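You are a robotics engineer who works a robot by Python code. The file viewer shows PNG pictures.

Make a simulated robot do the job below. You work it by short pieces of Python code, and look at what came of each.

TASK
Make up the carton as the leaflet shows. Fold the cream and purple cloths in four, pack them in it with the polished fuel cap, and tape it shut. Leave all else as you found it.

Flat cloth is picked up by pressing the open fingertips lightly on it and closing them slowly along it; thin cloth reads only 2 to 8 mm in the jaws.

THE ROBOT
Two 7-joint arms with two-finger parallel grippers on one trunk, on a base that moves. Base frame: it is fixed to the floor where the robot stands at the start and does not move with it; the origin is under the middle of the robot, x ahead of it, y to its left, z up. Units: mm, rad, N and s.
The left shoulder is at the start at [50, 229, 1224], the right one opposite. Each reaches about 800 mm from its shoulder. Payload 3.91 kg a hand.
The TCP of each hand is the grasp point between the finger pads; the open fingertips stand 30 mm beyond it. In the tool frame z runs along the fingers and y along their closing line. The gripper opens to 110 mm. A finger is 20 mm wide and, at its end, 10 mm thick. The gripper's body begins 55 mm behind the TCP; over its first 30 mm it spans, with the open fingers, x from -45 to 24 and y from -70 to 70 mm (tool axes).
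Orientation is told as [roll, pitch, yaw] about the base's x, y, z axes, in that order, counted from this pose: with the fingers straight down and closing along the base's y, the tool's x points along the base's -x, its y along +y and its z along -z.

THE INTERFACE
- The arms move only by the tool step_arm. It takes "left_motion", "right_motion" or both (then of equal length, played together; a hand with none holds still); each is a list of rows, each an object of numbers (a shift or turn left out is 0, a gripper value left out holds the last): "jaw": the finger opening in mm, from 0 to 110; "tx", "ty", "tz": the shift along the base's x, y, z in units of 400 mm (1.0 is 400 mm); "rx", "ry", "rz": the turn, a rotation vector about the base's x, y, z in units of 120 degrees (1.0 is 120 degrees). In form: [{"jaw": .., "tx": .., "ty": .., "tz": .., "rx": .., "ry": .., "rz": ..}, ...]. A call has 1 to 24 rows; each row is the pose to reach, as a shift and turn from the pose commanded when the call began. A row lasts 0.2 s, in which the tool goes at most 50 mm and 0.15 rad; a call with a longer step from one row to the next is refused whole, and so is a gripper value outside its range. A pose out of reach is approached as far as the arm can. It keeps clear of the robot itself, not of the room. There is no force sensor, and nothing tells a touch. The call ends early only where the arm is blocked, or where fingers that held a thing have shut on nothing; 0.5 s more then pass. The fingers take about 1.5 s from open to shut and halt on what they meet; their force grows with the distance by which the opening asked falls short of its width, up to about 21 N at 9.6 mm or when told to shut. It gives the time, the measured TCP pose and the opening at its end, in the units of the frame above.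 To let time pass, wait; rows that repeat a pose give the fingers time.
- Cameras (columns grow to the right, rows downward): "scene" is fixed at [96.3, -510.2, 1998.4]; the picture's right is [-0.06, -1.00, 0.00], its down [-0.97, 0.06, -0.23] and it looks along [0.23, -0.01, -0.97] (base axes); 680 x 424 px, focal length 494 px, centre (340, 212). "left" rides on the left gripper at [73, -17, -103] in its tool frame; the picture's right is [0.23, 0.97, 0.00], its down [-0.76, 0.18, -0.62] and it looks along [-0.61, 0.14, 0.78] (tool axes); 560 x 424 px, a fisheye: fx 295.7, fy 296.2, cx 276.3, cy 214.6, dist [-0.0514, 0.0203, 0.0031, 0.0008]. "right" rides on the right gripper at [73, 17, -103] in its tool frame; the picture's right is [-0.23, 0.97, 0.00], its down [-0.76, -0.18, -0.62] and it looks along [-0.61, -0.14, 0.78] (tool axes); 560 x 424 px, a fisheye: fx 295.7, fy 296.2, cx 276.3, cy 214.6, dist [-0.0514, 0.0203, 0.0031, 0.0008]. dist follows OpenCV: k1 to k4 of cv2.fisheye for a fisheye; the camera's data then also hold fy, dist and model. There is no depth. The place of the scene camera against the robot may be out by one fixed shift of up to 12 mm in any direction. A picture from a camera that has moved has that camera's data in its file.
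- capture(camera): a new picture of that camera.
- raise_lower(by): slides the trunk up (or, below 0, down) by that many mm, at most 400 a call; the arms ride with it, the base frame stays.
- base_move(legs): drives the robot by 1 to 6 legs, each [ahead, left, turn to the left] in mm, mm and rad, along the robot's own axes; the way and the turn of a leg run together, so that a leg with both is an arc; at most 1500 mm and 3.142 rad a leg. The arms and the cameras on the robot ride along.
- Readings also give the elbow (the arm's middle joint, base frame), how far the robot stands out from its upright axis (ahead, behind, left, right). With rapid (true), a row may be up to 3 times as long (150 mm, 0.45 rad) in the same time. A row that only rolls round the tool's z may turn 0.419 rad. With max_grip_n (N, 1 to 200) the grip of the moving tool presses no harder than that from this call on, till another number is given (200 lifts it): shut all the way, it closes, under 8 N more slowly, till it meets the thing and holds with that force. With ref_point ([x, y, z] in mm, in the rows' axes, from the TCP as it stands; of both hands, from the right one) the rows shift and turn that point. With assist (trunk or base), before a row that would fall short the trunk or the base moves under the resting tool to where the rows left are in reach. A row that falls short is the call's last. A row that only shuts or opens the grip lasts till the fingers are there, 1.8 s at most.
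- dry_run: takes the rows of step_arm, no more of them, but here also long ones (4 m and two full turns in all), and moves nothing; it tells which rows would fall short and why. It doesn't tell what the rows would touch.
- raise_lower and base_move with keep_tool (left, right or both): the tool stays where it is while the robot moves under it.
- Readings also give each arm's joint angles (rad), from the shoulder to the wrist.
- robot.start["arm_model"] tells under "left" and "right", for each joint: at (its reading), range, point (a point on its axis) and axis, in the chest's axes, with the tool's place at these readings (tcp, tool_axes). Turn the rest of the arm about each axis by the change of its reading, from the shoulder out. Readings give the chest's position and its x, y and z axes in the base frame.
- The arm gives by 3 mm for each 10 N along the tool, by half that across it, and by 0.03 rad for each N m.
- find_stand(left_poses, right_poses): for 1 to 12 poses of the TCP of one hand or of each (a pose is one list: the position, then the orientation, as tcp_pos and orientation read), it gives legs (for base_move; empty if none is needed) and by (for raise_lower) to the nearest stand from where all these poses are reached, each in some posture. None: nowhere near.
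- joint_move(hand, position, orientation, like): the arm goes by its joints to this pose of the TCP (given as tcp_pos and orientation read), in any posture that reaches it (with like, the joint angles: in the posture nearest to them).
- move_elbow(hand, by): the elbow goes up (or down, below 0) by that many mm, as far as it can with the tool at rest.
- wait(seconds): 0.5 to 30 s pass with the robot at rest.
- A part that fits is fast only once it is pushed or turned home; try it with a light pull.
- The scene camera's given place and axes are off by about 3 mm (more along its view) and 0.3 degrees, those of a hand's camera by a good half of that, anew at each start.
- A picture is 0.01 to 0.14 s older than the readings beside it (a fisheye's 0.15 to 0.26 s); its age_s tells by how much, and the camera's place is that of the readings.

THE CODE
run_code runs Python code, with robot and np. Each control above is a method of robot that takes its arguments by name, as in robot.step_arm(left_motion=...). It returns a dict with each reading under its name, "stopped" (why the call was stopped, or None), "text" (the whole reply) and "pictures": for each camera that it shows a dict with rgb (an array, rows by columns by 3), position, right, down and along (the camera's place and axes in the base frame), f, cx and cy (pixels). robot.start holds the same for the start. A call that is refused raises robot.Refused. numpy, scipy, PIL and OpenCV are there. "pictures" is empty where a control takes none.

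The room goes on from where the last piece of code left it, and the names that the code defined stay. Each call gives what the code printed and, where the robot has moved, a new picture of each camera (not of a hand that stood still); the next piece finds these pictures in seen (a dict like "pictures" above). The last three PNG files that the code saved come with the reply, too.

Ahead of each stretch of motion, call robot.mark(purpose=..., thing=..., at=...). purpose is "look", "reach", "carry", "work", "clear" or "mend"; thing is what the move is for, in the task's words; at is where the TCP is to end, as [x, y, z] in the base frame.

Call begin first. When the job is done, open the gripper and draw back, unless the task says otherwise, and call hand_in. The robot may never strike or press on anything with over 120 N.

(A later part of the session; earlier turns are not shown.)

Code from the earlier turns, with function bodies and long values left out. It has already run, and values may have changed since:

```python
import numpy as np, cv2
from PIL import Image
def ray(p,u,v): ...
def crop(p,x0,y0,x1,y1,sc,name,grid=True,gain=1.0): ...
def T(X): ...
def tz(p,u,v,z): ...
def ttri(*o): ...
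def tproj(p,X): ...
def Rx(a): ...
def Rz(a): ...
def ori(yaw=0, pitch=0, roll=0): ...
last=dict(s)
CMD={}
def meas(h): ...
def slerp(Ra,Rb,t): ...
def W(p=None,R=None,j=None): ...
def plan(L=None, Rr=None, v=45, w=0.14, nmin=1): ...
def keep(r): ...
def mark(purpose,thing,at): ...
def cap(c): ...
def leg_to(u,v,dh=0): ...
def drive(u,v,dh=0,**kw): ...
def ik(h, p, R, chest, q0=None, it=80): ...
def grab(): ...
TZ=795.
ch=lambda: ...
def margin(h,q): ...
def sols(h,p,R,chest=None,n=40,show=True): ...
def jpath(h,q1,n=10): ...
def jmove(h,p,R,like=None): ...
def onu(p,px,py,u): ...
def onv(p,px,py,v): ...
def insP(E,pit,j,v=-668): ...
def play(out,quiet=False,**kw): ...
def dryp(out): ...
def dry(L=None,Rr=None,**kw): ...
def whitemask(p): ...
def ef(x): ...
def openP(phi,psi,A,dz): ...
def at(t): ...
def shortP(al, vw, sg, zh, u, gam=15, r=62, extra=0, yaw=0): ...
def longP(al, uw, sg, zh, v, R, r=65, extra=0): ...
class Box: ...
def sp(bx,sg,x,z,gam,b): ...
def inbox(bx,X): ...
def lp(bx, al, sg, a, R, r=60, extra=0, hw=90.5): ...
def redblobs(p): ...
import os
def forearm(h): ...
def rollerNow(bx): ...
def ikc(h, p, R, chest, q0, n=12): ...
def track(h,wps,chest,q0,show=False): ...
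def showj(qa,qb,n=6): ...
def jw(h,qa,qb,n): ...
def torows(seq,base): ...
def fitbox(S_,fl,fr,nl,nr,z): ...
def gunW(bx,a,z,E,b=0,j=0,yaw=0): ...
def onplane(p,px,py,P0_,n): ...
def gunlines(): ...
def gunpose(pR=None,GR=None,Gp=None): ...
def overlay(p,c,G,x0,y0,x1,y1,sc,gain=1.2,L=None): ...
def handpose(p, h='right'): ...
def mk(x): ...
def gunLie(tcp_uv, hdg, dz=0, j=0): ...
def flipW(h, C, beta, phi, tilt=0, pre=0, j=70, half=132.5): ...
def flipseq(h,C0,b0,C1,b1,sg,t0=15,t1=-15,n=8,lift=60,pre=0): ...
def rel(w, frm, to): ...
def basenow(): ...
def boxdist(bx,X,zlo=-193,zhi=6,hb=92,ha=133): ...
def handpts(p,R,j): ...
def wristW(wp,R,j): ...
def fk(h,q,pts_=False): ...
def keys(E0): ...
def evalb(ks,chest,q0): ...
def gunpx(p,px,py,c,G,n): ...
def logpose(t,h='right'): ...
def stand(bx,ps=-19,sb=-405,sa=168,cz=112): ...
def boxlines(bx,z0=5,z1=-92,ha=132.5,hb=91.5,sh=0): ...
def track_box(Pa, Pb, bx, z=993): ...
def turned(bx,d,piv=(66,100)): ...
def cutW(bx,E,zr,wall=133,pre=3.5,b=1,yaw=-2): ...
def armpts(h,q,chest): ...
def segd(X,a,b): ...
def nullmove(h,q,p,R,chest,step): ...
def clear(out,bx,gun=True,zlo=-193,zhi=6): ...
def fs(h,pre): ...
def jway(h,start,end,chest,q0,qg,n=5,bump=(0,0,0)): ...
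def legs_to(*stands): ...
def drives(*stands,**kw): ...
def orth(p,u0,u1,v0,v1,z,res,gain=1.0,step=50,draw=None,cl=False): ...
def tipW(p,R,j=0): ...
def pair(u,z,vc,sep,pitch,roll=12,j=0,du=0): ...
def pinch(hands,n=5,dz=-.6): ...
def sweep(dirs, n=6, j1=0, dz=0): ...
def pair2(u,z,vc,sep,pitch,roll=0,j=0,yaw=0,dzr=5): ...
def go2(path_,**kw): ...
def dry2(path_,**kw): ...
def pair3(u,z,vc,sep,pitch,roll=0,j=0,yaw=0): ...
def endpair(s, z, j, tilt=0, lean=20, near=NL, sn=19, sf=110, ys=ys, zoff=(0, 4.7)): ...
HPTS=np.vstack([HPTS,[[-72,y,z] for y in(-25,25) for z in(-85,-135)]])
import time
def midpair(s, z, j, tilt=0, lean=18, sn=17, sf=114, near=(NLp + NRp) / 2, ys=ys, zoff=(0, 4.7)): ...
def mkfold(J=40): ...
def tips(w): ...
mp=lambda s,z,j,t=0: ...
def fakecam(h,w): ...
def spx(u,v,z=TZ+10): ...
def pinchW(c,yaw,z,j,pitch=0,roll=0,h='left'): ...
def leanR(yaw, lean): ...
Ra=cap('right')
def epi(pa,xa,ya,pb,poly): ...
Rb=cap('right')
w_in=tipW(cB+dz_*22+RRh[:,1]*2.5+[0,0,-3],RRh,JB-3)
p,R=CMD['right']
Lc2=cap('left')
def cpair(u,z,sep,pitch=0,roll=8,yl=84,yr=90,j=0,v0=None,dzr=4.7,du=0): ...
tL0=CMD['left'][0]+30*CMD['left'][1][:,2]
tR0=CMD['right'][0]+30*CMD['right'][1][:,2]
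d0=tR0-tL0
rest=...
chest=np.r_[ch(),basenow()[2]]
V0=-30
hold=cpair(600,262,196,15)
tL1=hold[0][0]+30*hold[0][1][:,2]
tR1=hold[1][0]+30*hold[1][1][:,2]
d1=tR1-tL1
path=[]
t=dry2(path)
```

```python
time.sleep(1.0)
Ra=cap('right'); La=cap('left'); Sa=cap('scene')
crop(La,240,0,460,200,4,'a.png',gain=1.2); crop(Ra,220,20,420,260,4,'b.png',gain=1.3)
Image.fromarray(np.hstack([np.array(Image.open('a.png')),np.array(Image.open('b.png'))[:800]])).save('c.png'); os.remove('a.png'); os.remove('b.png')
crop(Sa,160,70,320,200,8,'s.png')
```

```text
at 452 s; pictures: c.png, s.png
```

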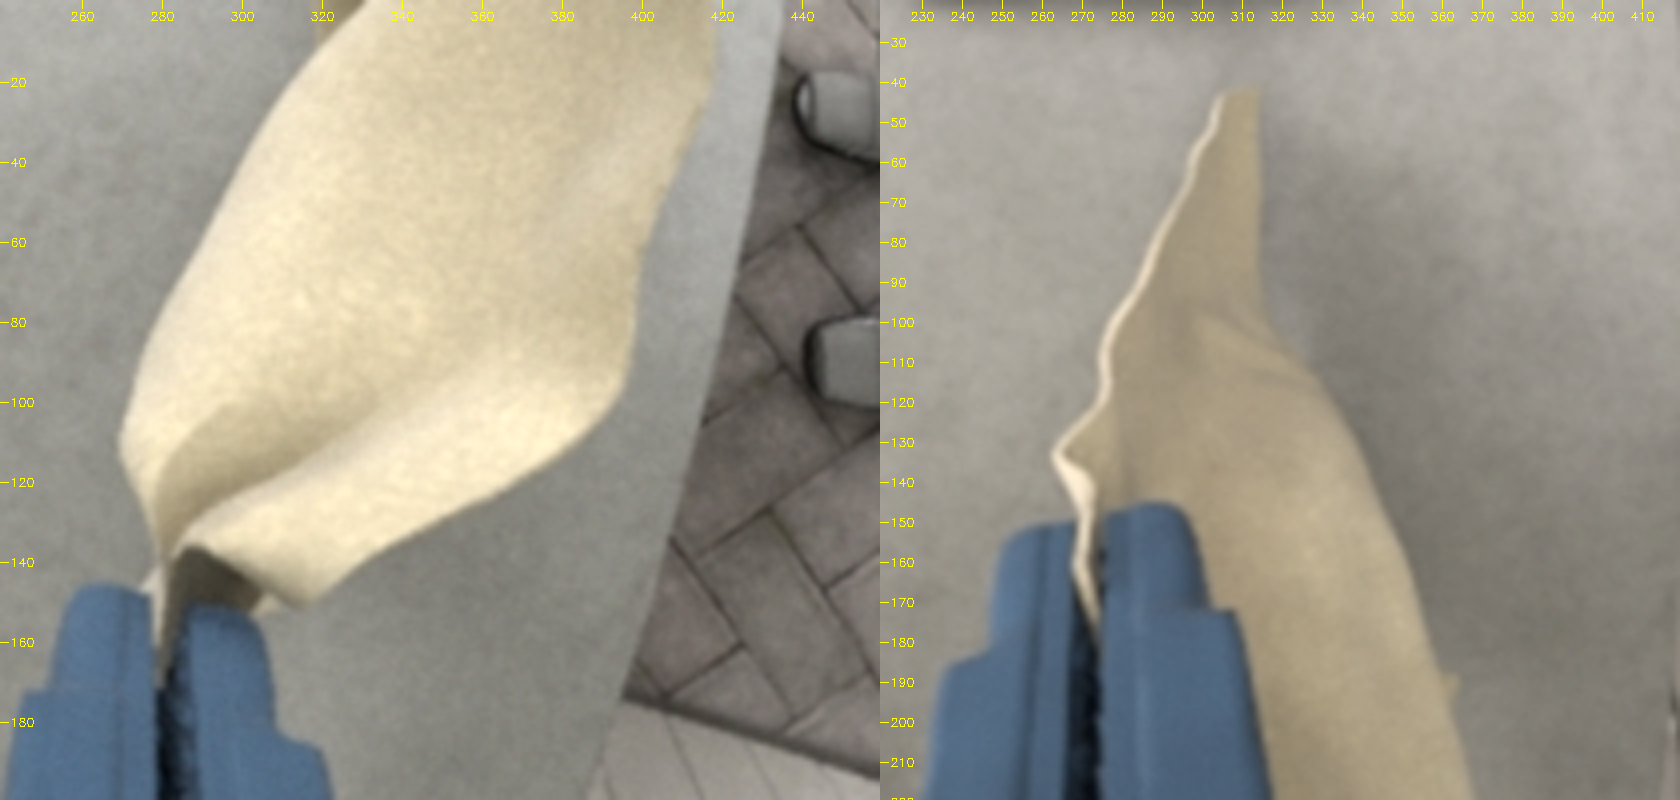

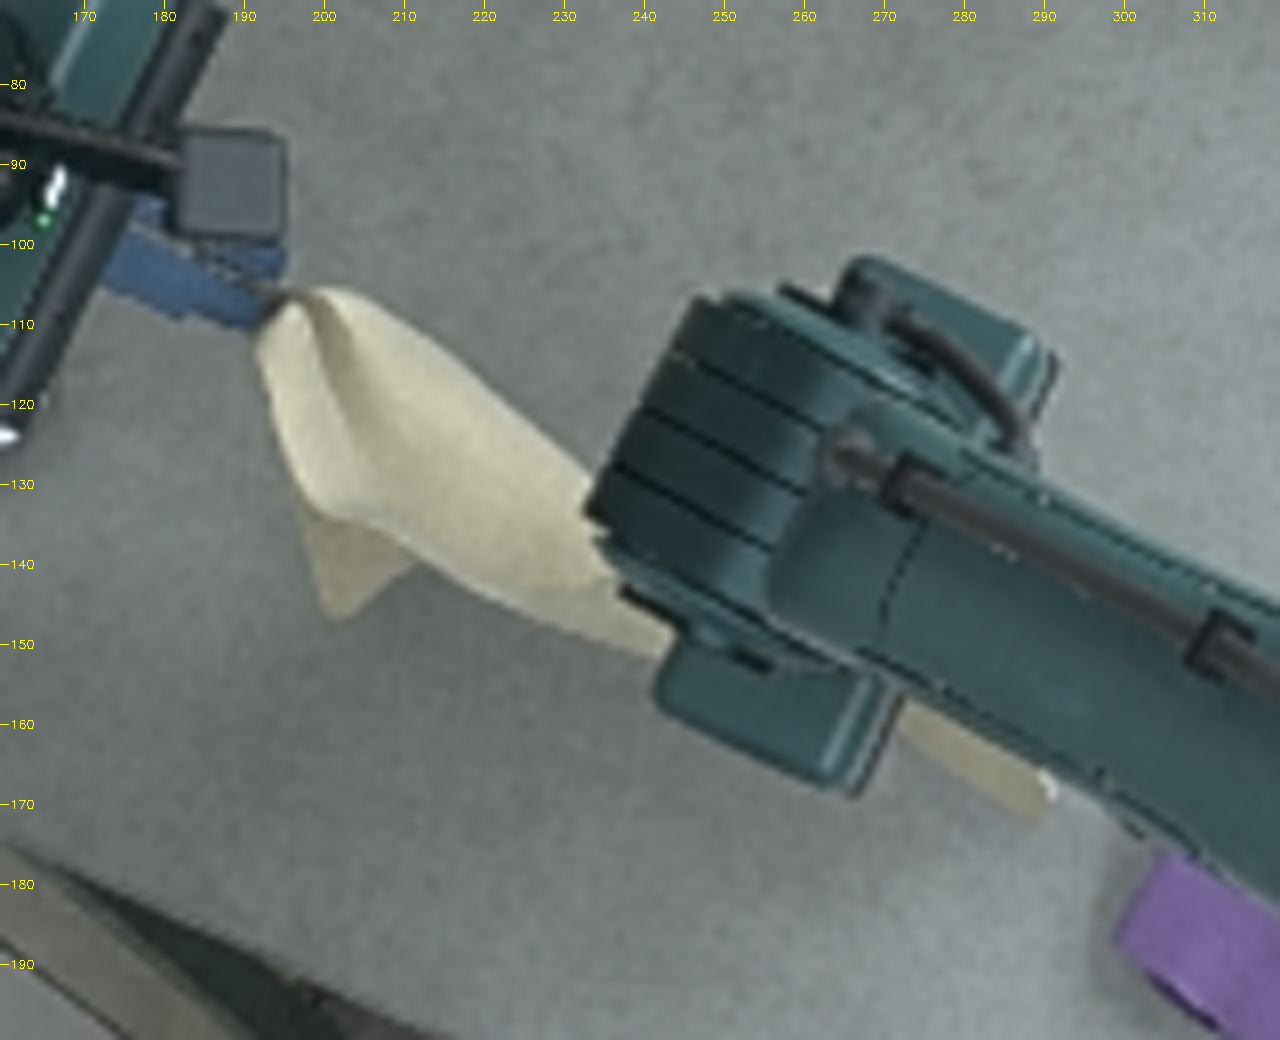

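```python
print('kink',ttri((La,395,98),(Sa,198.5,132)))
print('F',ttri((Ra,364,189),(Sa,202,147)),'E',ttri((Ra,304,43),(Sa,291,168)),ttri((Ra,314,42),(Sa,289,172)))
topS=np.array([(191,113),(194,124),(198,132),(205,135),(215,142),(228,148),(243,152)],float)
for q in((315,150),(345,132),(375,115),(395,98),(401,60),(417,20)): print(q,epi(La,*q,Sa,topS))
print([ (meas(h)[0]+30*meas(h)[1][:,2]).round() for h in('left','right')])
```

```text
kink (array([ 553.468,   17.691, 1067.923]), array([1.3, 1.3]))
F (array([571.726,  82.795, 859.45 ]), array([2.6, 2.6])) E (array([ 589.838, -164.613,  968.409]), array([2.1, 2.1])) (array([ 588.102, -156.391,  934.94 ]), array([1.6, 1.6]))
(315, 150) (array([ 582.2,   49.1, 1072.3]), array([1.2, 1.2]), (191, 113))
(345, 132) (array([ 572.2,   30.6, 1109.5]), array([0.8, 0.8]), (191, 113))
(375, 115) (array([ 564.5,   23.3, 1109.1]), array([0.5, 0.5]), (192, 118))
(395, 98) (array([ 564.6,   15.6, 1139. ]), array([0., 0.]), (191, 113))
(401, 60) (array([ 553.9,    1.5, 1069.6]), array([0.1, 0.1]), (205, 135))
(417, 20) (array([ 550.3,  -19.1, 1067.8]), array([0., 0.]), (213, 141))
[array([ 600.,   67., 1057.]), array([ 600., -128., 1061.])]
at 452 s; pictures: none, as the robot has not moved
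```

```python
tR=meas('right')[0]+30*meas('right')[1][:,2]; tL=meas('left')[0]+30*meas('left')[1][:,2]
def onsph(p,x,y,c,r):
    d=T(ray(p,x,y)); o=T(p['position']); b=(o-c)@d; t=-b+np.sqrt(b*b-((o-c)@(o-c)-r*r)); return o+t*d
for r_ in(140,170,200,230,260):
    E1=onsph(Ra,304,43,tR,r_); E2=onsph(Ra,314,42,tR,r_); F1=onsph(Sa,202,147,tL,r_)
    print(r_,'E1',E1.round(),tproj(Sa,E1).round(),'E2',E2.round(),tproj(Sa,E2).round(),'| F',F1.round(),tproj(Ra,F1).round(),tproj(La,F1).round())
print(T(Ra['position']).round(),T(La['position']).round())
Image.fromarray(np.hstack([La['rgb'],Ra['rgb']])).save('c.png')
```

```text
140 E1 [ 599. -156.  924.] [292. 170.] E2 [ 590. -155.  925.] [290. 173.] | F [560.  57. 923.] [369. 210.] [353. 121.]
170 E1 [ 605. -148.  893.] [291. 170.] E2 [ 595. -147.  893.] [289. 174.] | F [568.  71. 890.] [365. 199.] [343. 126.]
200 E1 [ 611. -140.  862.] [291. 171.] E2 [ 600. -140.  862.] [289. 174.] | F [574.  84. 859.] [361. 190.] [336. 131.]
230 E1 [ 617. -133.  832.] [290. 171.] E2 [ 605. -132.  832.] [288. 175.] | F [581.  97. 830.] [358. 183.] [330. 134.]
260 E1 [ 623. -126.  803.] [290. 171.] E2 [ 610. -125.  802.] [287. 176.] | F [587. 109. 801.] [355. 177.] [325. 137.]
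[ 549. -218. 1174.] [ 575.   13. 1198.]
at 452 s; pictures: c.png
```

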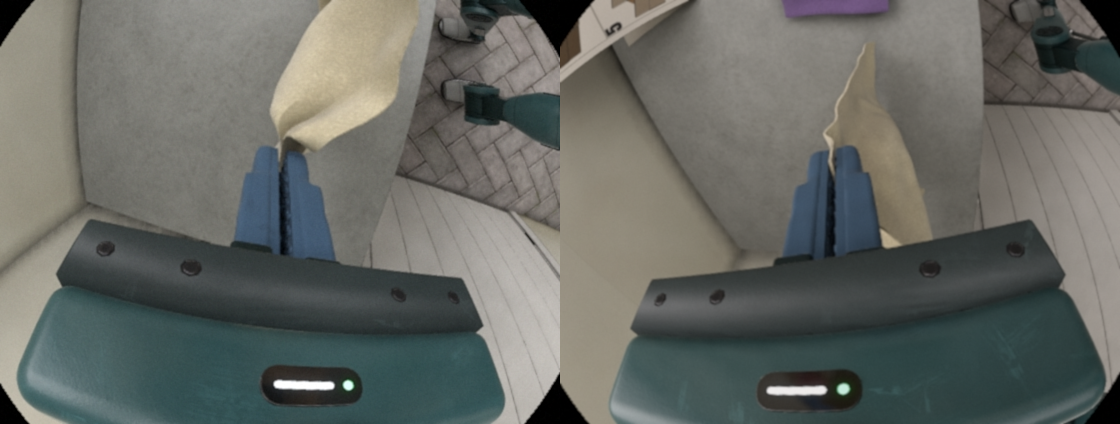

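```python
def cp2(u,z,dl,sep=206,pitch=0,roll=8,yl=86,yr=90,j=0,v0=None,dzr=4.7):
    # (u,z): right fingertip; dl: offset (du,dz) of the left fingertip from it
    v0=V0 if v0 is None else v0
    return tipW((u+dl[0],v0+sep/2,TZ+z+dl[1]),ori(yl,pitch,-roll),j),tipW((u,v0-sep/2,TZ+z+dzr),ori(yr,pitch,roll),j)
lay=[cp2(510,252,(0,-26),pitch=10),cp2(520,228,(0,-26),pitch=8),cp2(560,200,(-6,-25),pitch=5),cp2(625,140,(-14,-22),pitch=0),cp2(700,72,(-22,-14),pitch=0)]
back=[cp2(660,98,(-10,-24),pitch=8),cp2(600,92,(10,-22),pitch=18),cp2(555,50,(22,-12),pitch=28),cp2(535,10,(28,0),pitch=32)]
for S_ in[(165,-240,0.2),(180,-250,0.25),(160,-250,0.3),(180,-230,0.15)]:
    c=np.array([S_[0],S_[1],1200,S_[2]]); print(S_)
    for h,i,q0 in(('left',0,np.array(last['left_joint angles'])),('right',1,np.array([1.9,0.4,-1.7,1.9,1.6,-1.3,0.2]))):
        q=q0; els=[]; em=0; mm=9
        for w_ in lay+back:
            q,e,a,el=ikc(h,w_[i][0],w_[i][1],c,q,n=6); els.append(el); em=max(em,e); mm=min(mm,margin(h,q))
        els=np.array(els); print('  ',h,round(mm,2),round(em,1),'v',els[:,1].round().astype(int).tolist(),'zmin',els[:,2].min().round())
```

```text
(165, -240, 0.2)
   left 0.36 0.6 v [293, 291, 278, 245, 192, 234, 266, 278, 273] zmin 1070.0
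   right 0.47 0.4 v [-451, -453, -462, -457, -427, -455, -456, -433, -426] zmin 1064.0
(180, -250, 0.25)
   left 0.36 0.6 v [285, 283, 272, 239, 187, 228, 259, 270, 265] zmin 1072.0
   right 0.43 0.4 v [-442, -446, -458, -461, -438, -459, -452, -421, -412] zmin 1069.0
(160, -250, 0.3)
   left 0.45 0.6 v [278, 275, 261, 221, 157, 209, 246, 260, 255] zmin 1060.0
   right 0.45 0.3 v [-446, -449, -460, -460, -434, -458, -454, -425, -415] zmin 1072.0
(180, -230, 0.15)
   left 0.25 0.6 v [306, 304, 293, 264, 219, 254, 283, 292, 286] zmin 1075.0
   right 0.45 0.5 v [-449, -452, -461, -458, -429, -455, -456, -432, -426] zmin 1060.0
at 452 s; pictures: none, as the robot has not moved
```

```python
mark('work','cream cloth',lay[0][1][0])
r=drive(160,-245,0.28,keep_tool='both')
print([l for l in r['text'].split('\n') if 'keep' in l or 'short' in l])
mid=cp2(560,258,(0,-14),sep=202,pitch=12)
t=dry2([mid,lay[0]])
if 'every row' in t: go2([mid,lay[0]],v=25)
```

```text
left p [ 592.1   73.  1085.5] err [0. 0. 0.] rerr [0. 0. 0.] z [ 0.26 -0.13 -0.96] x [-0.1  -0.99  0.11] w 2.8 q [ 1.32  0.77 -1.01  1.76  1.4  -1.69  2.1 ] elb [ 308.  246. 1151.]
right p [ 592.7 -131.2 1090.5] err [0. 0. 0.] rerr [0. 0. 0.] z [ 0.26  0.14 -0.96] x [ 0.   -0.99 -0.14] w 2.0 q [ 2.35  0.15 -2.22  1.8   2.02 -0.91  0.07] elb [ 497. -422. 1407.]
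base [ 159. -247.] 0.28 chest [ 158. -247. 1199.] out [550.0, 300.0, 500.0, 320.0] t 454.2 stopped None
[]
every row is in reach
left p [ 504.5   76.6 1050.4] err [-0.3 -0.5  0.1] rerr [-0.  -0.2 -0.1] z [ 0.18 -0.14 -0.97] x [-0.07 -0.99  0.13] w 2.8 q [ 1.18  0.98 -0.97  2.05  1.49 -1.68  2.22] elb [ 244.  273. 1138.]
right p [ 504.9 -137.5 1081.2] err [ 0.1 -0.4  0.2] rerr [ 0.  -0.1 -0.2] z [ 0.18  0.14 -0.97] x [-0.   -0.99 -0.14] w 2.0 q [ 2.42  0.14 -2.14  2.01  2.06 -0.87  0.26] elb [ 482. -420. 1423.]
base [ 159. -247.] 0.28 chest [ 158. -247. 1199.] out [480.0, 300.0, 550.0, 320.0] t 455.9 stopped None
at 456 s; pictures: scene, right, left
```

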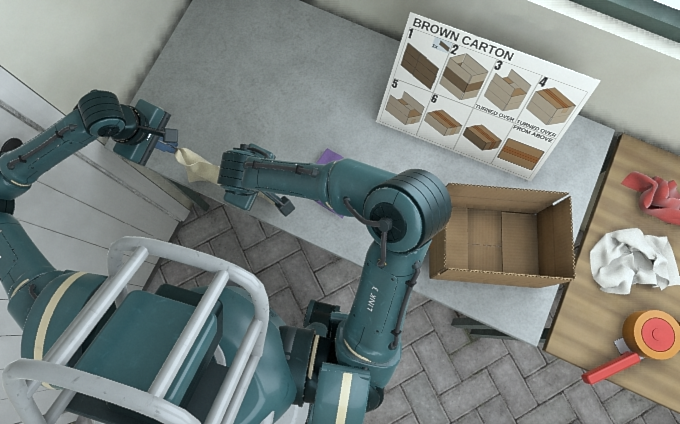

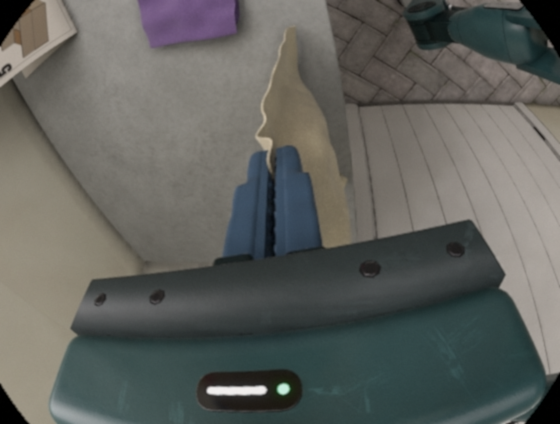

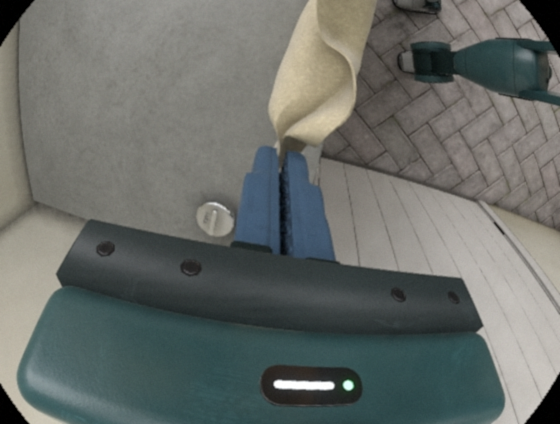

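```python
P=grab(); crop(P['left'],240,0,420,200,4,'a.png',gain=1.2)
lay2=[cp2(516,228,(0,-26),sep=208,pitch=8),cp2(535,212,(-2,-26),sep=209,pitch=7),cp2(570,192,(-6,-25),sep=210,pitch=5),cp2(630,138,(-14,-22),sep=210,pitch=3),cp2(705,70,(-22,-14),sep=210,pitch=3)]
mark('work','cream cloth',lay2[-1][1][0])
t=dry2(lay2)
if 'every row' in t: go2(lay2,v=26)
```

```text
every row is in reach
left p [681.7  78.5 881.2] err [ 0.3 -0.6  0.5] rerr [ 0.3  0.  -0.2] z [ 0.05 -0.13 -0.99] x [-0.07 -0.99  0.13] w 2.8 q [ 1.15  0.39 -1.17  0.98  1.24 -1.46  1.73] elb [ 377.  158. 1087.]
right p [ 702.6 -139.7  899.8] err [-0.8 -0.5  0.4] rerr [ 0.  -0.3 -0.1] z [ 0.06  0.14 -0.99] x [-0.   -0.99 -0.14] w 2.0 q [ 1.69  0.18 -2.18  1.21  1.92 -0.92 -0.38] elb [ 574. -406. 1224.]
base [ 159. -247.] 0.28 chest [ 157. -247. 1200.] out [650.0, 300.0, 400.0, 340.0] t 459.4 stopped None
at 459 s; pictures: scene, right, left, a.png
```

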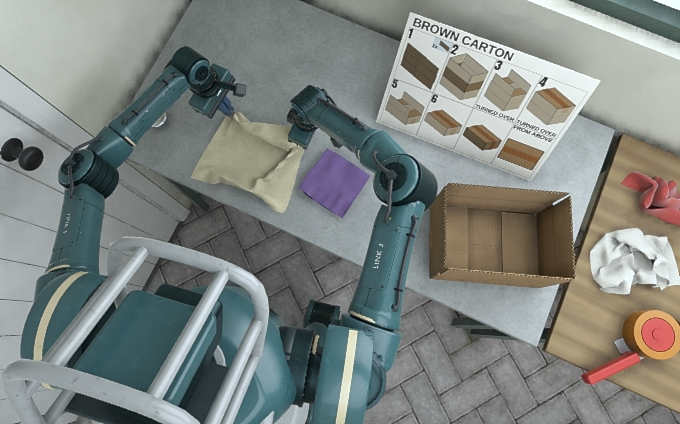

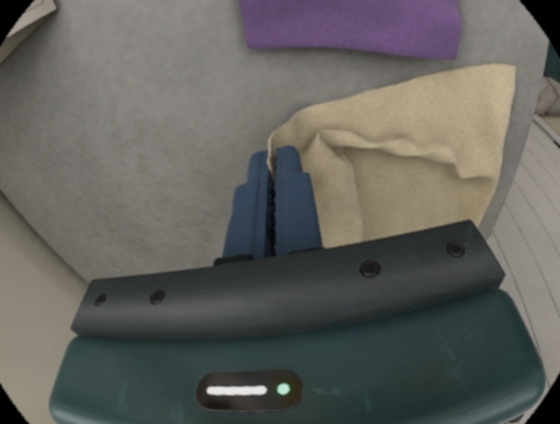

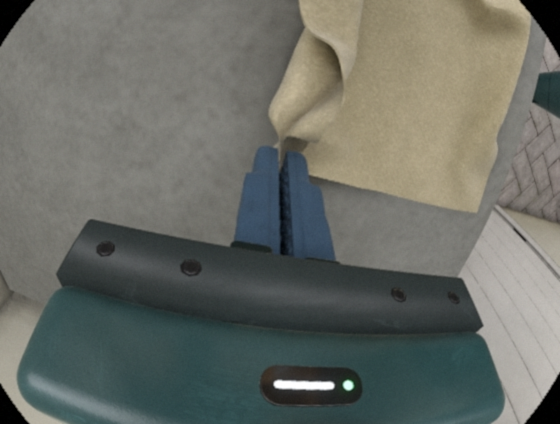

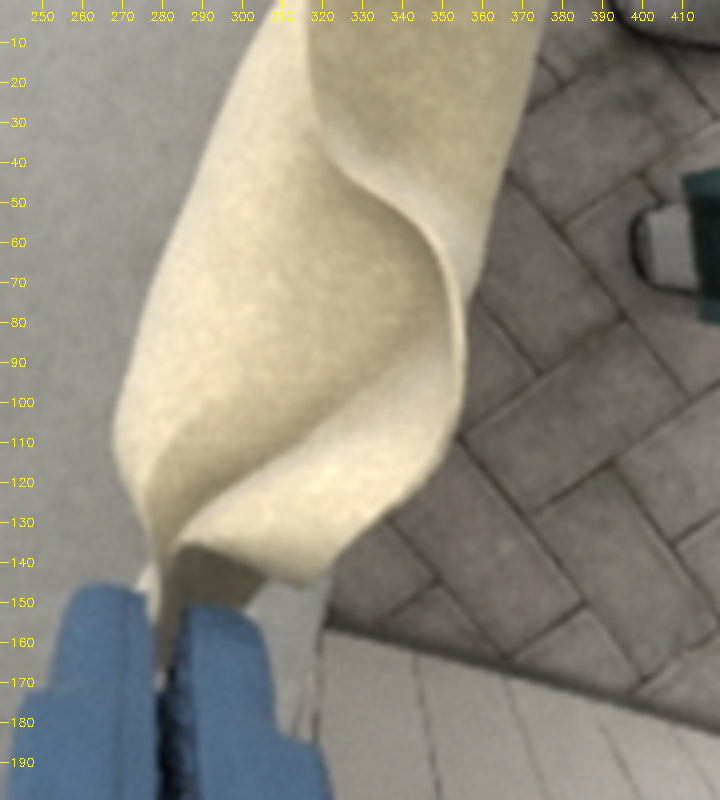

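```python
P=grab(); PC5=P
ims=[orth(P[k],470,750,-190,140,z,0.55,gain=g) for k,z,g in(('scene',TZ+2,1.1),('left',TZ+3,1.3),('right',TZ+7,1.3))]
Image.fromarray(np.hstack(ims)).save('o.png')
print('F',tz(P['left'],477,212,TZ+3).round(),'E',tz(P['right'],515,65,TZ+7).round())
```

```text
F [496. 100. 798.] E [ 513. -156.  802.]
at 459 s; pictures: o.png
```

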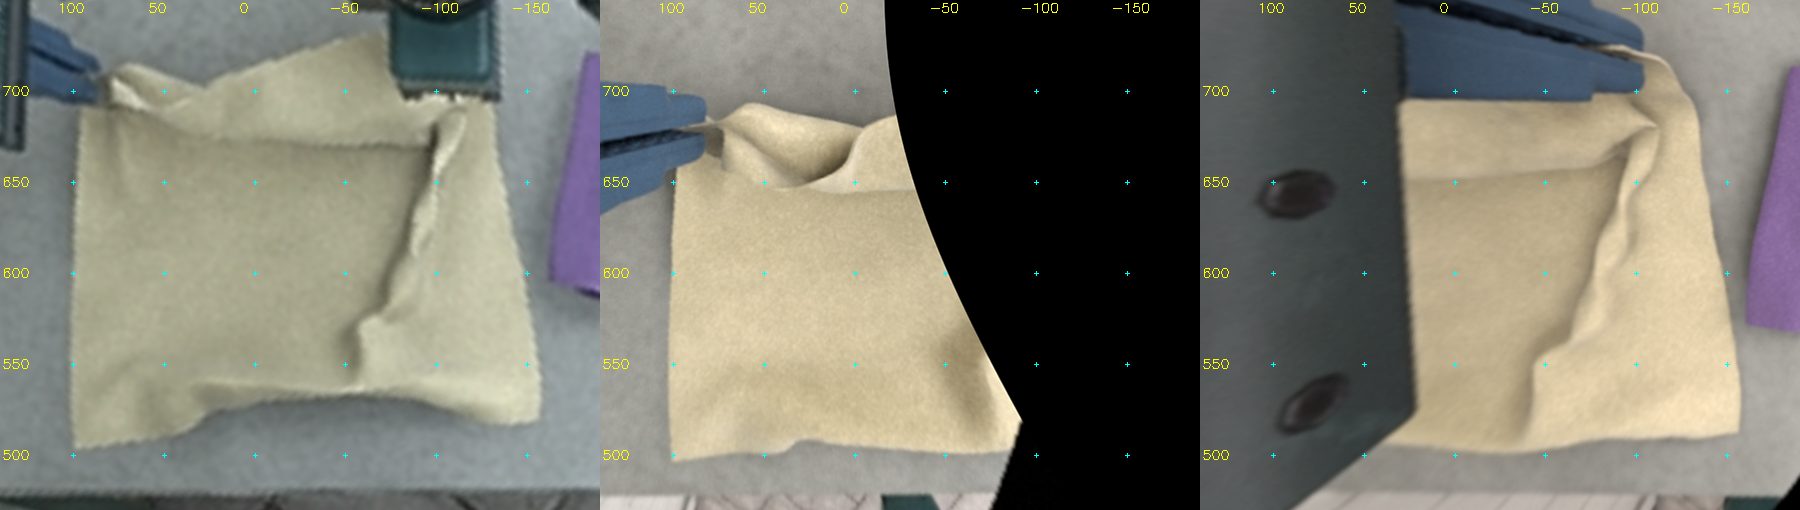

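```python
V0=-29
w1=cp2(722,64,(-23,-12),sep=222,pitch=8); w2=cp2(748,58,(-24,-11),sep=229,pitch=14)
mark('work','cream cloth',w2[1][0])
t=dry2([w1,w2])
if 'every row' in t: go2([w1,w2],v=20)
```

```text
every row is in reach
left p [716.8  89.5 871. ] err [ 0.  -0.1  0.2] rerr [ 0.  0. -0.] z [ 0.24 -0.13 -0.96] x [-0.07 -0.99  0.12] w 2.8 q [ 1.13  0.39 -1.16  0.93  1.2  -1.24  1.7 ] elb [ 375.  157. 1082.]
right p [ 740.9 -148.2  887.4] err [ 0.1 -0.6  0.9] rerr [-0.   0.   0.4] z [ 0.24  0.14 -0.96] x [ 0.01 -0.99 -0.14] w 2.0 q [ 1.65  0.19 -2.18  1.2   1.66 -0.84 -0.25] elb [ 577. -411. 1212.]
base [ 159. -247.] 0.28 chest [ 158. -247. 1200.] out [680.0, 300.0, 400.0, 340.0] t 460.6 stopped None
at 461 s; pictures: scene, right, left
```

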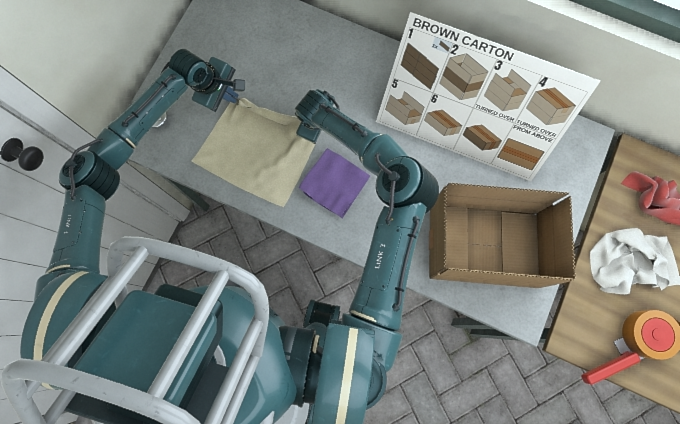

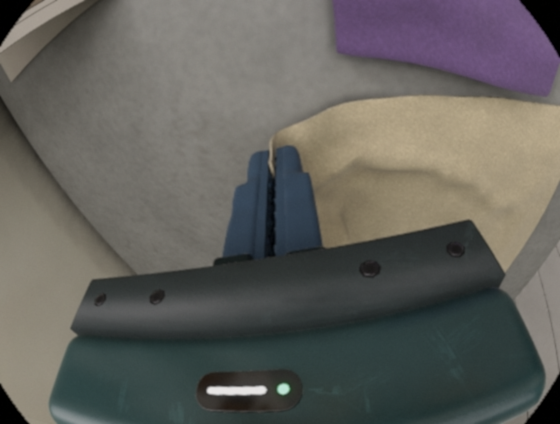

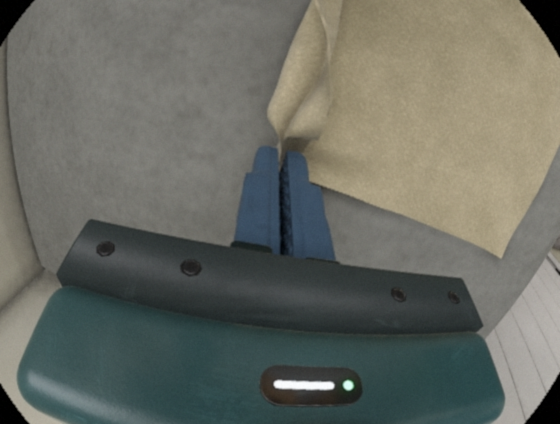

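```python
P=grab(); PC5=P
ims=[orth(P[k],490,790,-190,140,z,0.55,gain=g) for k,z,g in(('scene',TZ+2,1.1),('left',TZ+3,1.3),('right',TZ+7,1.3))]
Image.fromarray(np.hstack(ims)).save('o.png')
crop(P['left'],240,0,420,210,4,'a.png',gain=1.4)
print('F',tz(P['left'],502,257,TZ+3).round())
```

```text
F [531. 120. 798.]
at 461 s; pictures: o.png, a.png
```

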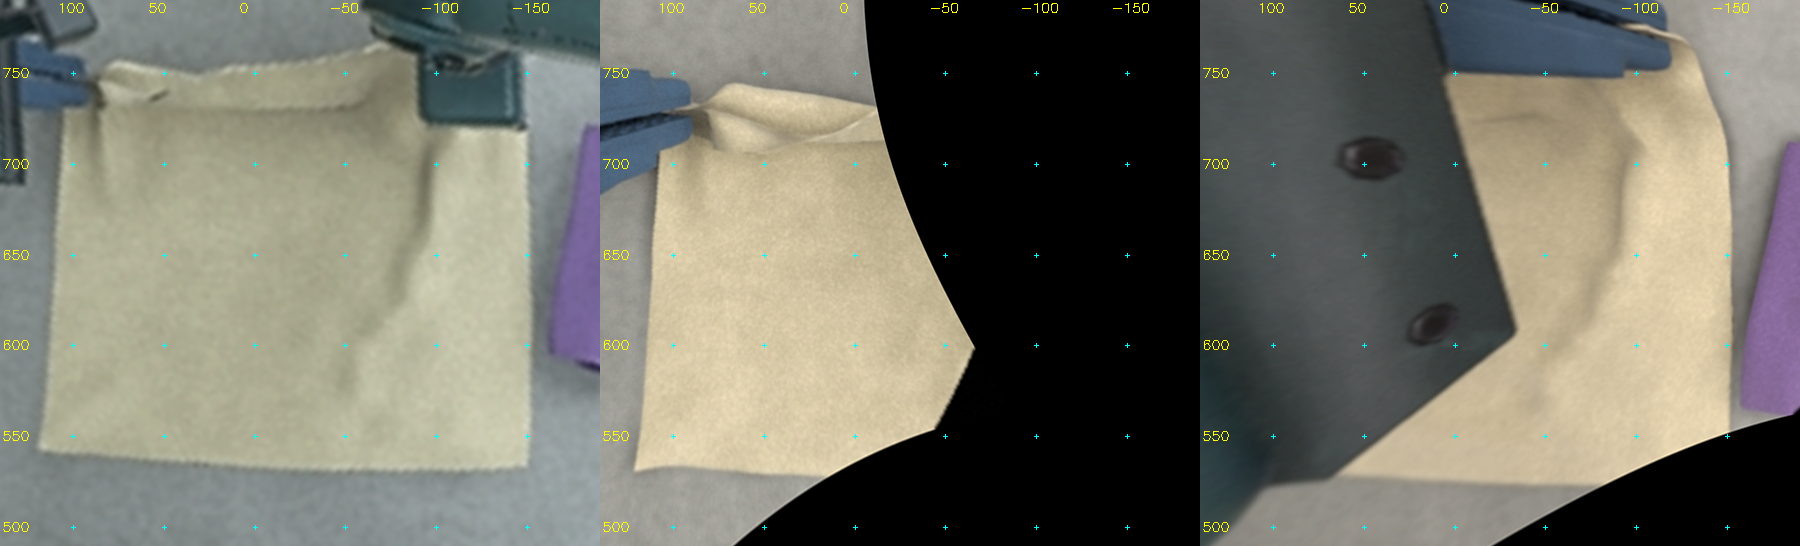

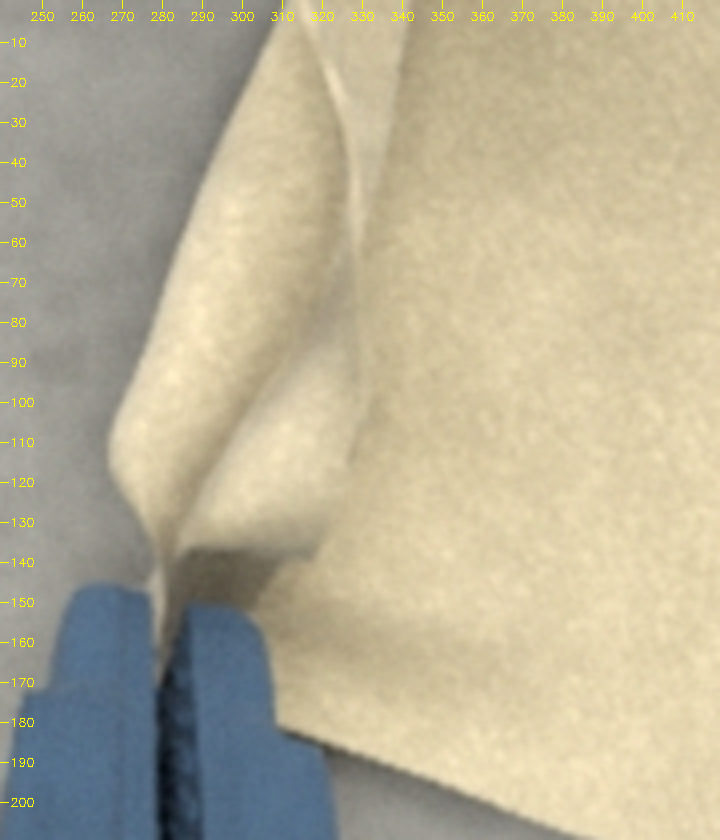

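```python
def cp3(l,r,pl_,pr_,vl,vr,jl=0,jr=0,roll=8,yl=88):
    return tipW((l[0],vl,TZ+l[1]),ori(yl,pl_,-roll),jl),tipW((r[0],vr,TZ+r[1]+4.7),ori(90,pr_,roll),jr)
back=[cp3((694,68),(702,88),12,17,89,-143),cp3((648,72),(640,94),9,22,93,-141),cp3((606,52),(583,68),6,28,97,-139),cp3((583,26),(550,32),3,33,99,-138),cp3((580,12),(544,15),2,35,99,-138)]
for a,b in back: print(np.linalg.norm(handpts(*a)[:,None]-handpts(*b)[None],axis=-1).min().round(),handpts(*b)[:len(HPTS),2].min().round())
track('left',[p[0] for p in back],np.r_[ch(),basenow()[2]],np.array(last['left_joint angles']),True)
mark('work','cream cloth',back[-1][1][0])
t=dry2(back)
if 'every row' in t: go2(back,v=24)
```

```text
99.0 945.0
101.0 942.0
105.0 906.0
108.0 861.0
111.0 841.0
    [ 1.14  0.5  -1.18  1.13  1.23 -1.32  1.82] 0.69 0.1 elb [ 355.  184. 1089.]
    [ 1.13  0.63 -1.22  1.33  1.28 -1.36  1.9 ] 0.65 0.1 elb [ 327.  213. 1093.]
    [ 1.09  0.72 -1.27  1.46  1.31 -1.35  1.94] 0.66 0.0 elb [ 302.  230. 1091.]
    [ 1.06  0.74 -1.31  1.47  1.32 -1.33  1.94] 0.67 0.0 elb [ 293.  233. 1086.]
    [ 1.05  0.73 -1.33  1.44  1.32 -1.32  1.93] 0.69 0.3 elb [ 295.  230. 1082.]
every row is in reach
left p [579.4 103.  836.8] err [ 0.4 -0.2  0.1] rerr [-0.1 -0.1 -0.1] z [ 0.04 -0.14 -0.99] x [-0.04 -0.99  0.14] w 2.8 q [ 0.96  0.71 -1.2   1.43  1.25 -1.37  1.9 ] elb [ 291.  224. 1068.]
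right p [ 526.7 -141.3  839.1] err [-0.1  0.1  0.1] rerr [0.1 0.2 0.2] z [ 0.57  0.12 -0.81] x [ 0.   -0.99 -0.14] w 2.0 q [ 1.54 -0.02 -2.29  1.89  0.72 -1.3   1.03] elb [ 560. -349. 1183.]
base [ 159. -247.] 0.28 chest [ 157. -248. 1204.] out [560.0, 300.0, 490.0, 300.0] t 463.9 stopped None
at 464 s; pictures: scene, right, left
```

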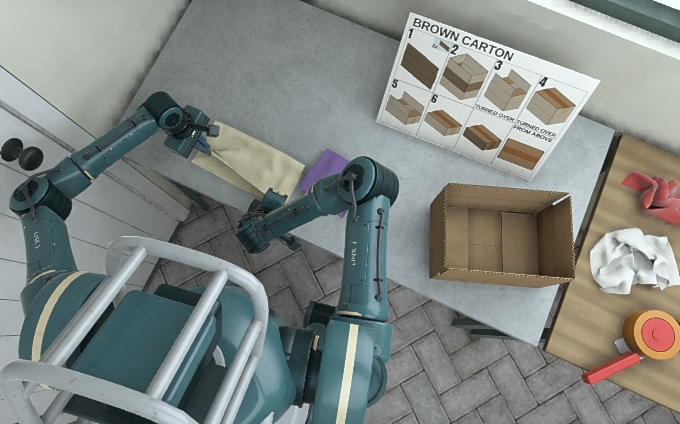

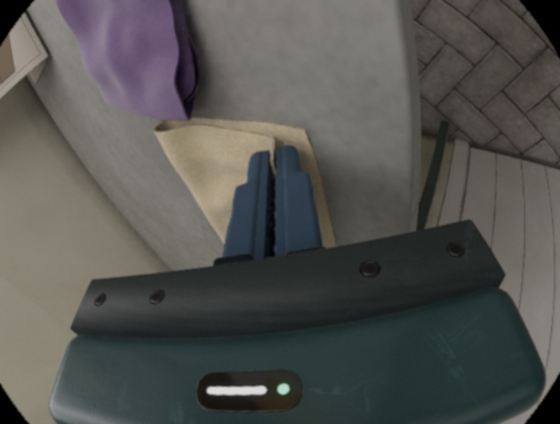

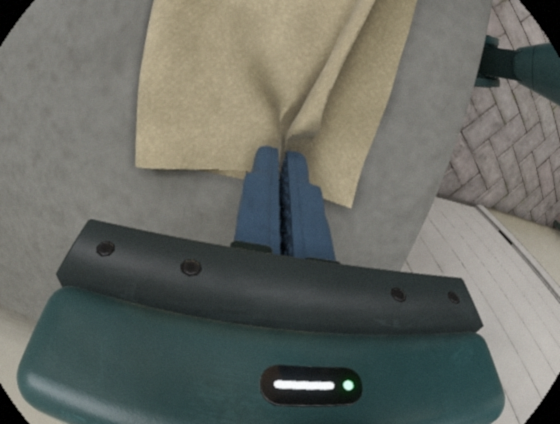

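```python
P=grab(); PC6=P
ims=[orth(P[k],490,720,-190,140,z,0.55,gain=g) for k,z,g in(('scene',TZ+4,1.1),('left',TZ+4,1.3),('right',TZ+8,1.3))]
Image.fromarray(np.hstack(ims)).save('o.png')
crop(P['left'],200,0,440,230,4,'a.png',gain=1.4)
```

```text
at 464 s; pictures: o.png, a.png
```

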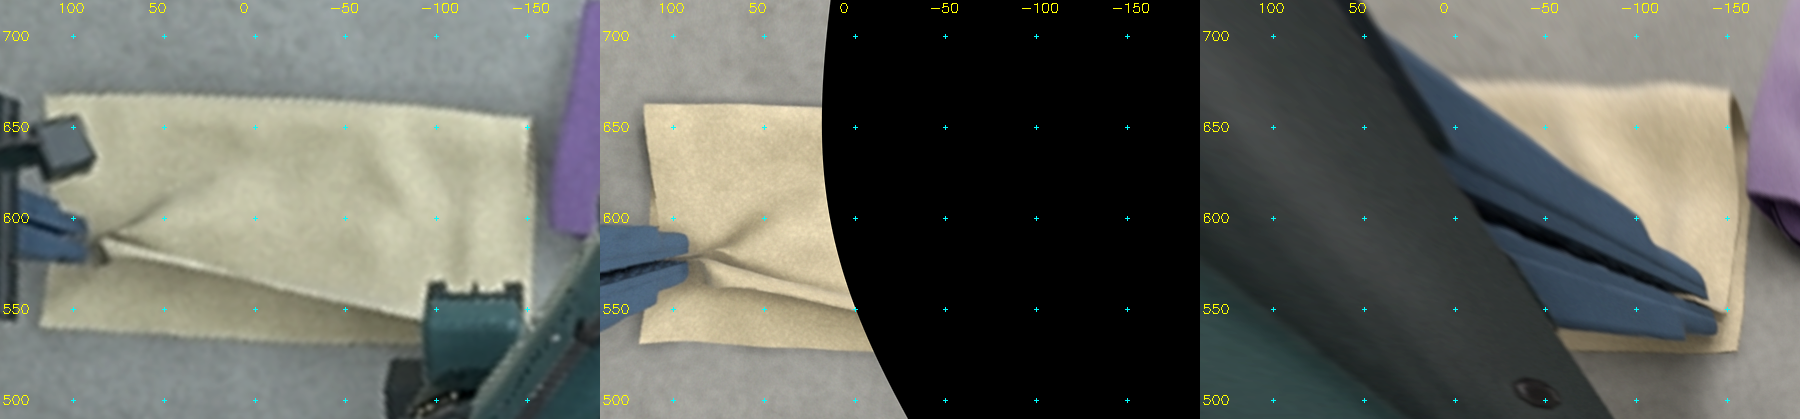

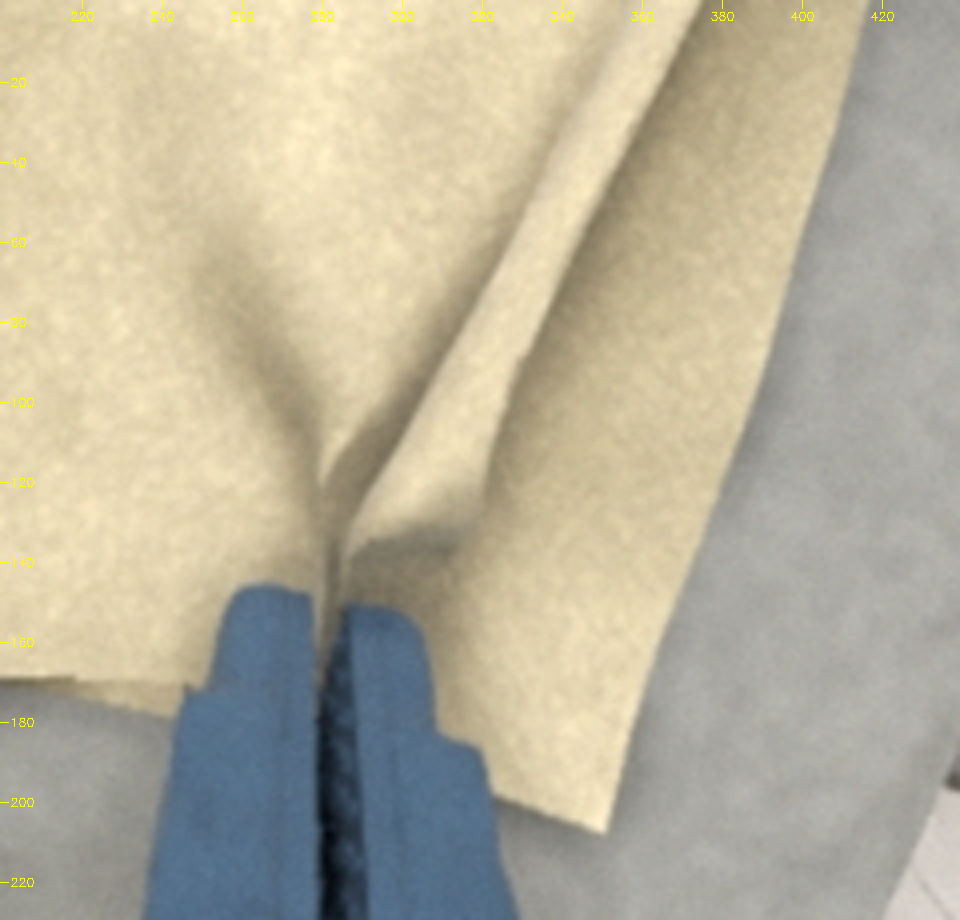

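```python
mark('work','cream cloth',CMD['left'][0]+[-15,2,-5])
p,R=CMD['left']; R2=ori(88,0,-8); tip=p+30*R[:,2]
rows=[tipW(tip+[0,2,-5.5],R2,0)]+[tipW(tip+[-(j-3)/2,2,-5.5],R2,j) for j in(13,20,27,34)]
play({'left':rows+[rows[-1]]})
```

```text
left p [565.1 105.6 832.4] err [0.6 0.4 1.2] rerr [-0.2 -0.1  0.2] z [ 0.   -0.14 -0.99] x [-0.03 -0.99  0.14] w 33.9 q [ 0.94  0.73 -1.2   1.45  1.26 -1.39  1.9 ] elb [ 283.  227. 1066.]
right p [ 526.8 -141.5  839.3] err [ 0.  -0.1  0.3] rerr [-0.   0.2  0.2] z [ 0.57  0.12 -0.81] x [ 0.   -0.99 -0.14] w 2.0 q [ 1.55 -0.02 -2.29  1.9   0.72 -1.3   1.03] elb [ 560. -349. 1183.]
base [ 159. -247.] 0.28 chest [ 157. -248. 1203.] out [550.0, 300.0, 490.0, 300.0] t 465.3 stopped None
at 465 s; pictures: scene, left
```

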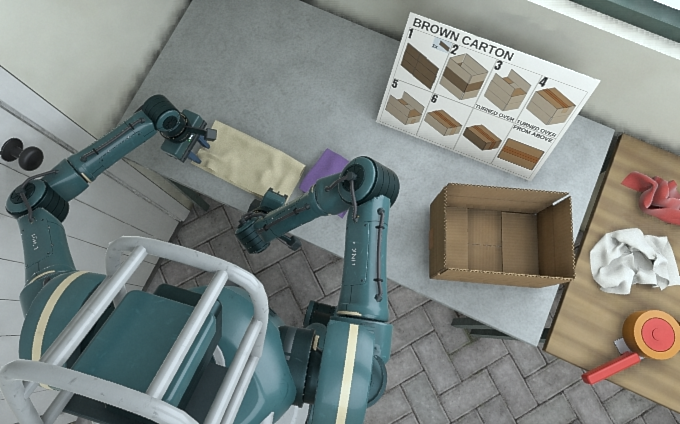

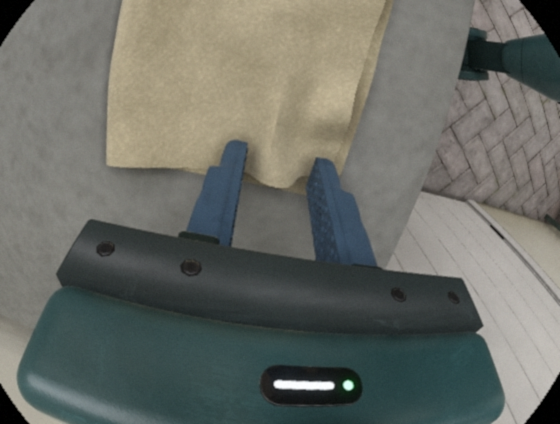

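```python
def mq(s,z,j,tilt=0,lean=18,un=540,uf=644,vm=-17,ysk=1.5,zl=0,zr=4.7):
    # s: shift to the left from the middle line; left hand near, right hand far
    Rl=Rz(ysk)@Rx(tilt)@ori(0,lean); Rr=Rz(ysk)@Rx(tilt)@ori(180,-lean); m=Rz(ysk)@[0,1,0]; e=10*np.sin(np.radians(lean)); k=np.tan(np.radians(ysk))
    return tipW(np.array([un,vm+(un-592)*k,TZ+z+e+zl])+m*s,Rl,j),tipW(np.array([uf,vm+(uf-592)*k,TZ+z+e+zr])+m*s,Rr,j)
def mkf(top): return [mq(0,70,40),mq(0,4,40),mq(top*.3,70,0),mq(top,140,0),mq(top-21,116,0,3),mq(top-80,62,0,12),mq(top-137,10,0,18),mq(top-170,40,30,13)]
res=[]
for top in(40,70):
  f3=mkf(top)
  for u in(150,180):
    for v in(-150,-120):
      for dh in(0.1,0.2,0.3):
        c=np.array([u,v,1200,dh]); o=[]
        for h,i,q0 in(('left',0,np.array([1.3,0.3,-1.8,1.8,1.0,-1.3,0.5])),('right',1,np.array([1.4,0.2,-1.7,1.0,1.7,-1.5,-1.8]))):
            q=q0; els=[]; em=0; mm=9
            for w_ in f3:
                q,e,a,el=ikc(h,w_[i][0],w_[i][1],c,q,n=6); els.append(el); em=max(em,e); mm=min(mm,margin(h,q))
            o.append((round(mm,2),round(em,1),int(np.max(els,0)[1])))
        res.append((min(o[0][0],o[1][0]) if max(o[0][1],o[1][1])<1.5 else -1,top,(u,v,dh),o))
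res.sort(key=lambda r:-r[0])
for r in res[:12]: print(r)
```

```text
(0.28, 70, (180, -150, 0.3), [(0.31, 0.5, 325), (0.28, 0.3, -208)])
(0.23, 40, (180, -150, 0.3), [(0.23, 0.4, 304), (0.4, 0.3, -246)])
(0.23, 70, (180, -120, 0.3), [(0.23, 0.4, 334), (0.41, 0.4, -217)])
(0.22, 40, (150, -150, 0.3), [(0.22, 0.5, 296), (0.34, 0.5, -225)])
(0.22, 40, (150, -120, 0.2), [(0.22, 0.5, 309), (0.26, 0.6, -213)])
(0.22, 40, (180, -150, 0.2), [(0.26, 0.5, 310), (0.22, 0.5, -229)])
(0.22, 40, (180, -120, 0.2), [(0.22, 0.5, 315), (0.35, 0.4, -237)])
(0.22, 70, (150, -120, 0.3), [(0.22, 0.5, 326), (0.34, 0.3, -195)])
(0.22, 70, (180, -120, 0.2), [(0.26, 0.5, 340), (0.22, 0.7, -200)])
(0.15, 40, (180, -120, 0.1), [(0.21, 0.6, 317), (0.15, 0.6, -218)])
(0.15, 40, (180, -120, 0.3), [(0.15, 0.5, 310), (0.43, 0.6, -250)])
(0.15, 70, (150, -150, 0.3), [(0.31, 0.4, 316), (0.15, 0.5, -174)])
at 465 s; pictures: none, as the robot has not moved
```

```python
STG=(160,-150,0.3); now=basenow(); pre=mq(0,72,40)
pL,RL_=CMD['left']; pR,RR_=CMD['right']
wr=rel(pre[1],STG,now)
pl=[W(pL+[0,0,6],RL_,36),W(pL+[0,-2,30],RL_,38),W(pL*.6+pre[0][0]*.4+[0,0,25],slerp(RL_,pre[0][1],.35),40),W(pL*.25+pre[0][0]*.75+[0,0,15],slerp(RL_,pre[0][1],.7),40),pre[0]]
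p1=pR-RR_[:,1]*8+[0,0,1]; p2=p1-RR_[:,2]*28+[-4,0,0]
pr=[W(p1,RR_,19),W(p2,RR_,26),W(p2*.65+wr[0]*.35+[0,0,22],slerp(RR_,wr[1],.33),34),W(p2*.3+wr[0]*.7+[0,0,15],slerp(RR_,wr[1],.66),40),wr]
out=plan(pl,pr,nmin=[2,1,1,1,1]); print(len(out['left']),[int(np.linalg.norm(handpts(*a)[:,None]-handpts(*b)[None],axis=-1).min()) for a,b in zip(out['left'],out['right'])])
t=dryp(out)
if 'every row' in t:
    o1={h:q[:3] for h,q in out.items()}; o2={h:q[3:] for h,q in out.items()}
    mark('clear','cream cloth',p2); ok=play(o1,quiet=True)
    mark('reach','cream cloth',pre[0][0])
    if ok and play(o2): drive(*STG,keep_tool='left')
```

```text
18 [109, 108, 115, 102, 92, 74, 62, 48, 48, 51, 51, 46, 36, 30, 35, 39, 49, 64]
every row is in reach
left p [530.9 -18.8 898.3] err [ 0.2 -0.2 -0.3] rerr [-0.1 -0.3  0.1] z [ 0.31  0.01 -0.95] x [-0.95 -0.03 -0.31] w 38.1 q [ 1.1   0.72 -1.47  2.05  0.88 -1.4   1.1 ] elb [ 304.  229. 1094.]
right p [ 655.9 -123.5  903.6] err [ 0.8 -0.8  0.3] rerr [-0.   0.3  0.1] z [-0.31 -0.   -0.95] x [ 0.95  0.01 -0.31] w 39.8 q [ 1.49  0.06 -1.91  0.88  2.02 -1.42 -2.12] elb [ 566. -368. 1173.]
base [ 159. -247.] 0.28 chest [ 158. -248. 1204.] out [640.0, 300.0, 480.0, 300.0] t 469.7 stopped None
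left p [530.9 -21.  899.1] err [0. 0. 0.] rerr [0. 0. 0.] z [ 0.31  0.01 -0.95] x [-0.95 -0.02 -0.31] w 38.1 q [ 1.1   0.4  -1.51  1.97  0.82 -1.53  1.27] elb [ 360.  257. 1072.]
right p [654.2 -18.1 903.6] err [0. 0. 0.] rerr [0. 0. 0.] z [-0.31 -0.01 -0.95] x [ 0.95  0.02 -0.31] w 39.8 q [ 1.51  0.05 -1.94  0.88  2.05 -1.4  -2.13] elb [ 569. -263. 1178.]
base [ 161. -145.] 0.301 chest [ 159. -152. 1204.] out [630.0, 300.0, 380.0, 300.0] t 472.3 stopped None
at 472 s; pictures: scene, right, left
```

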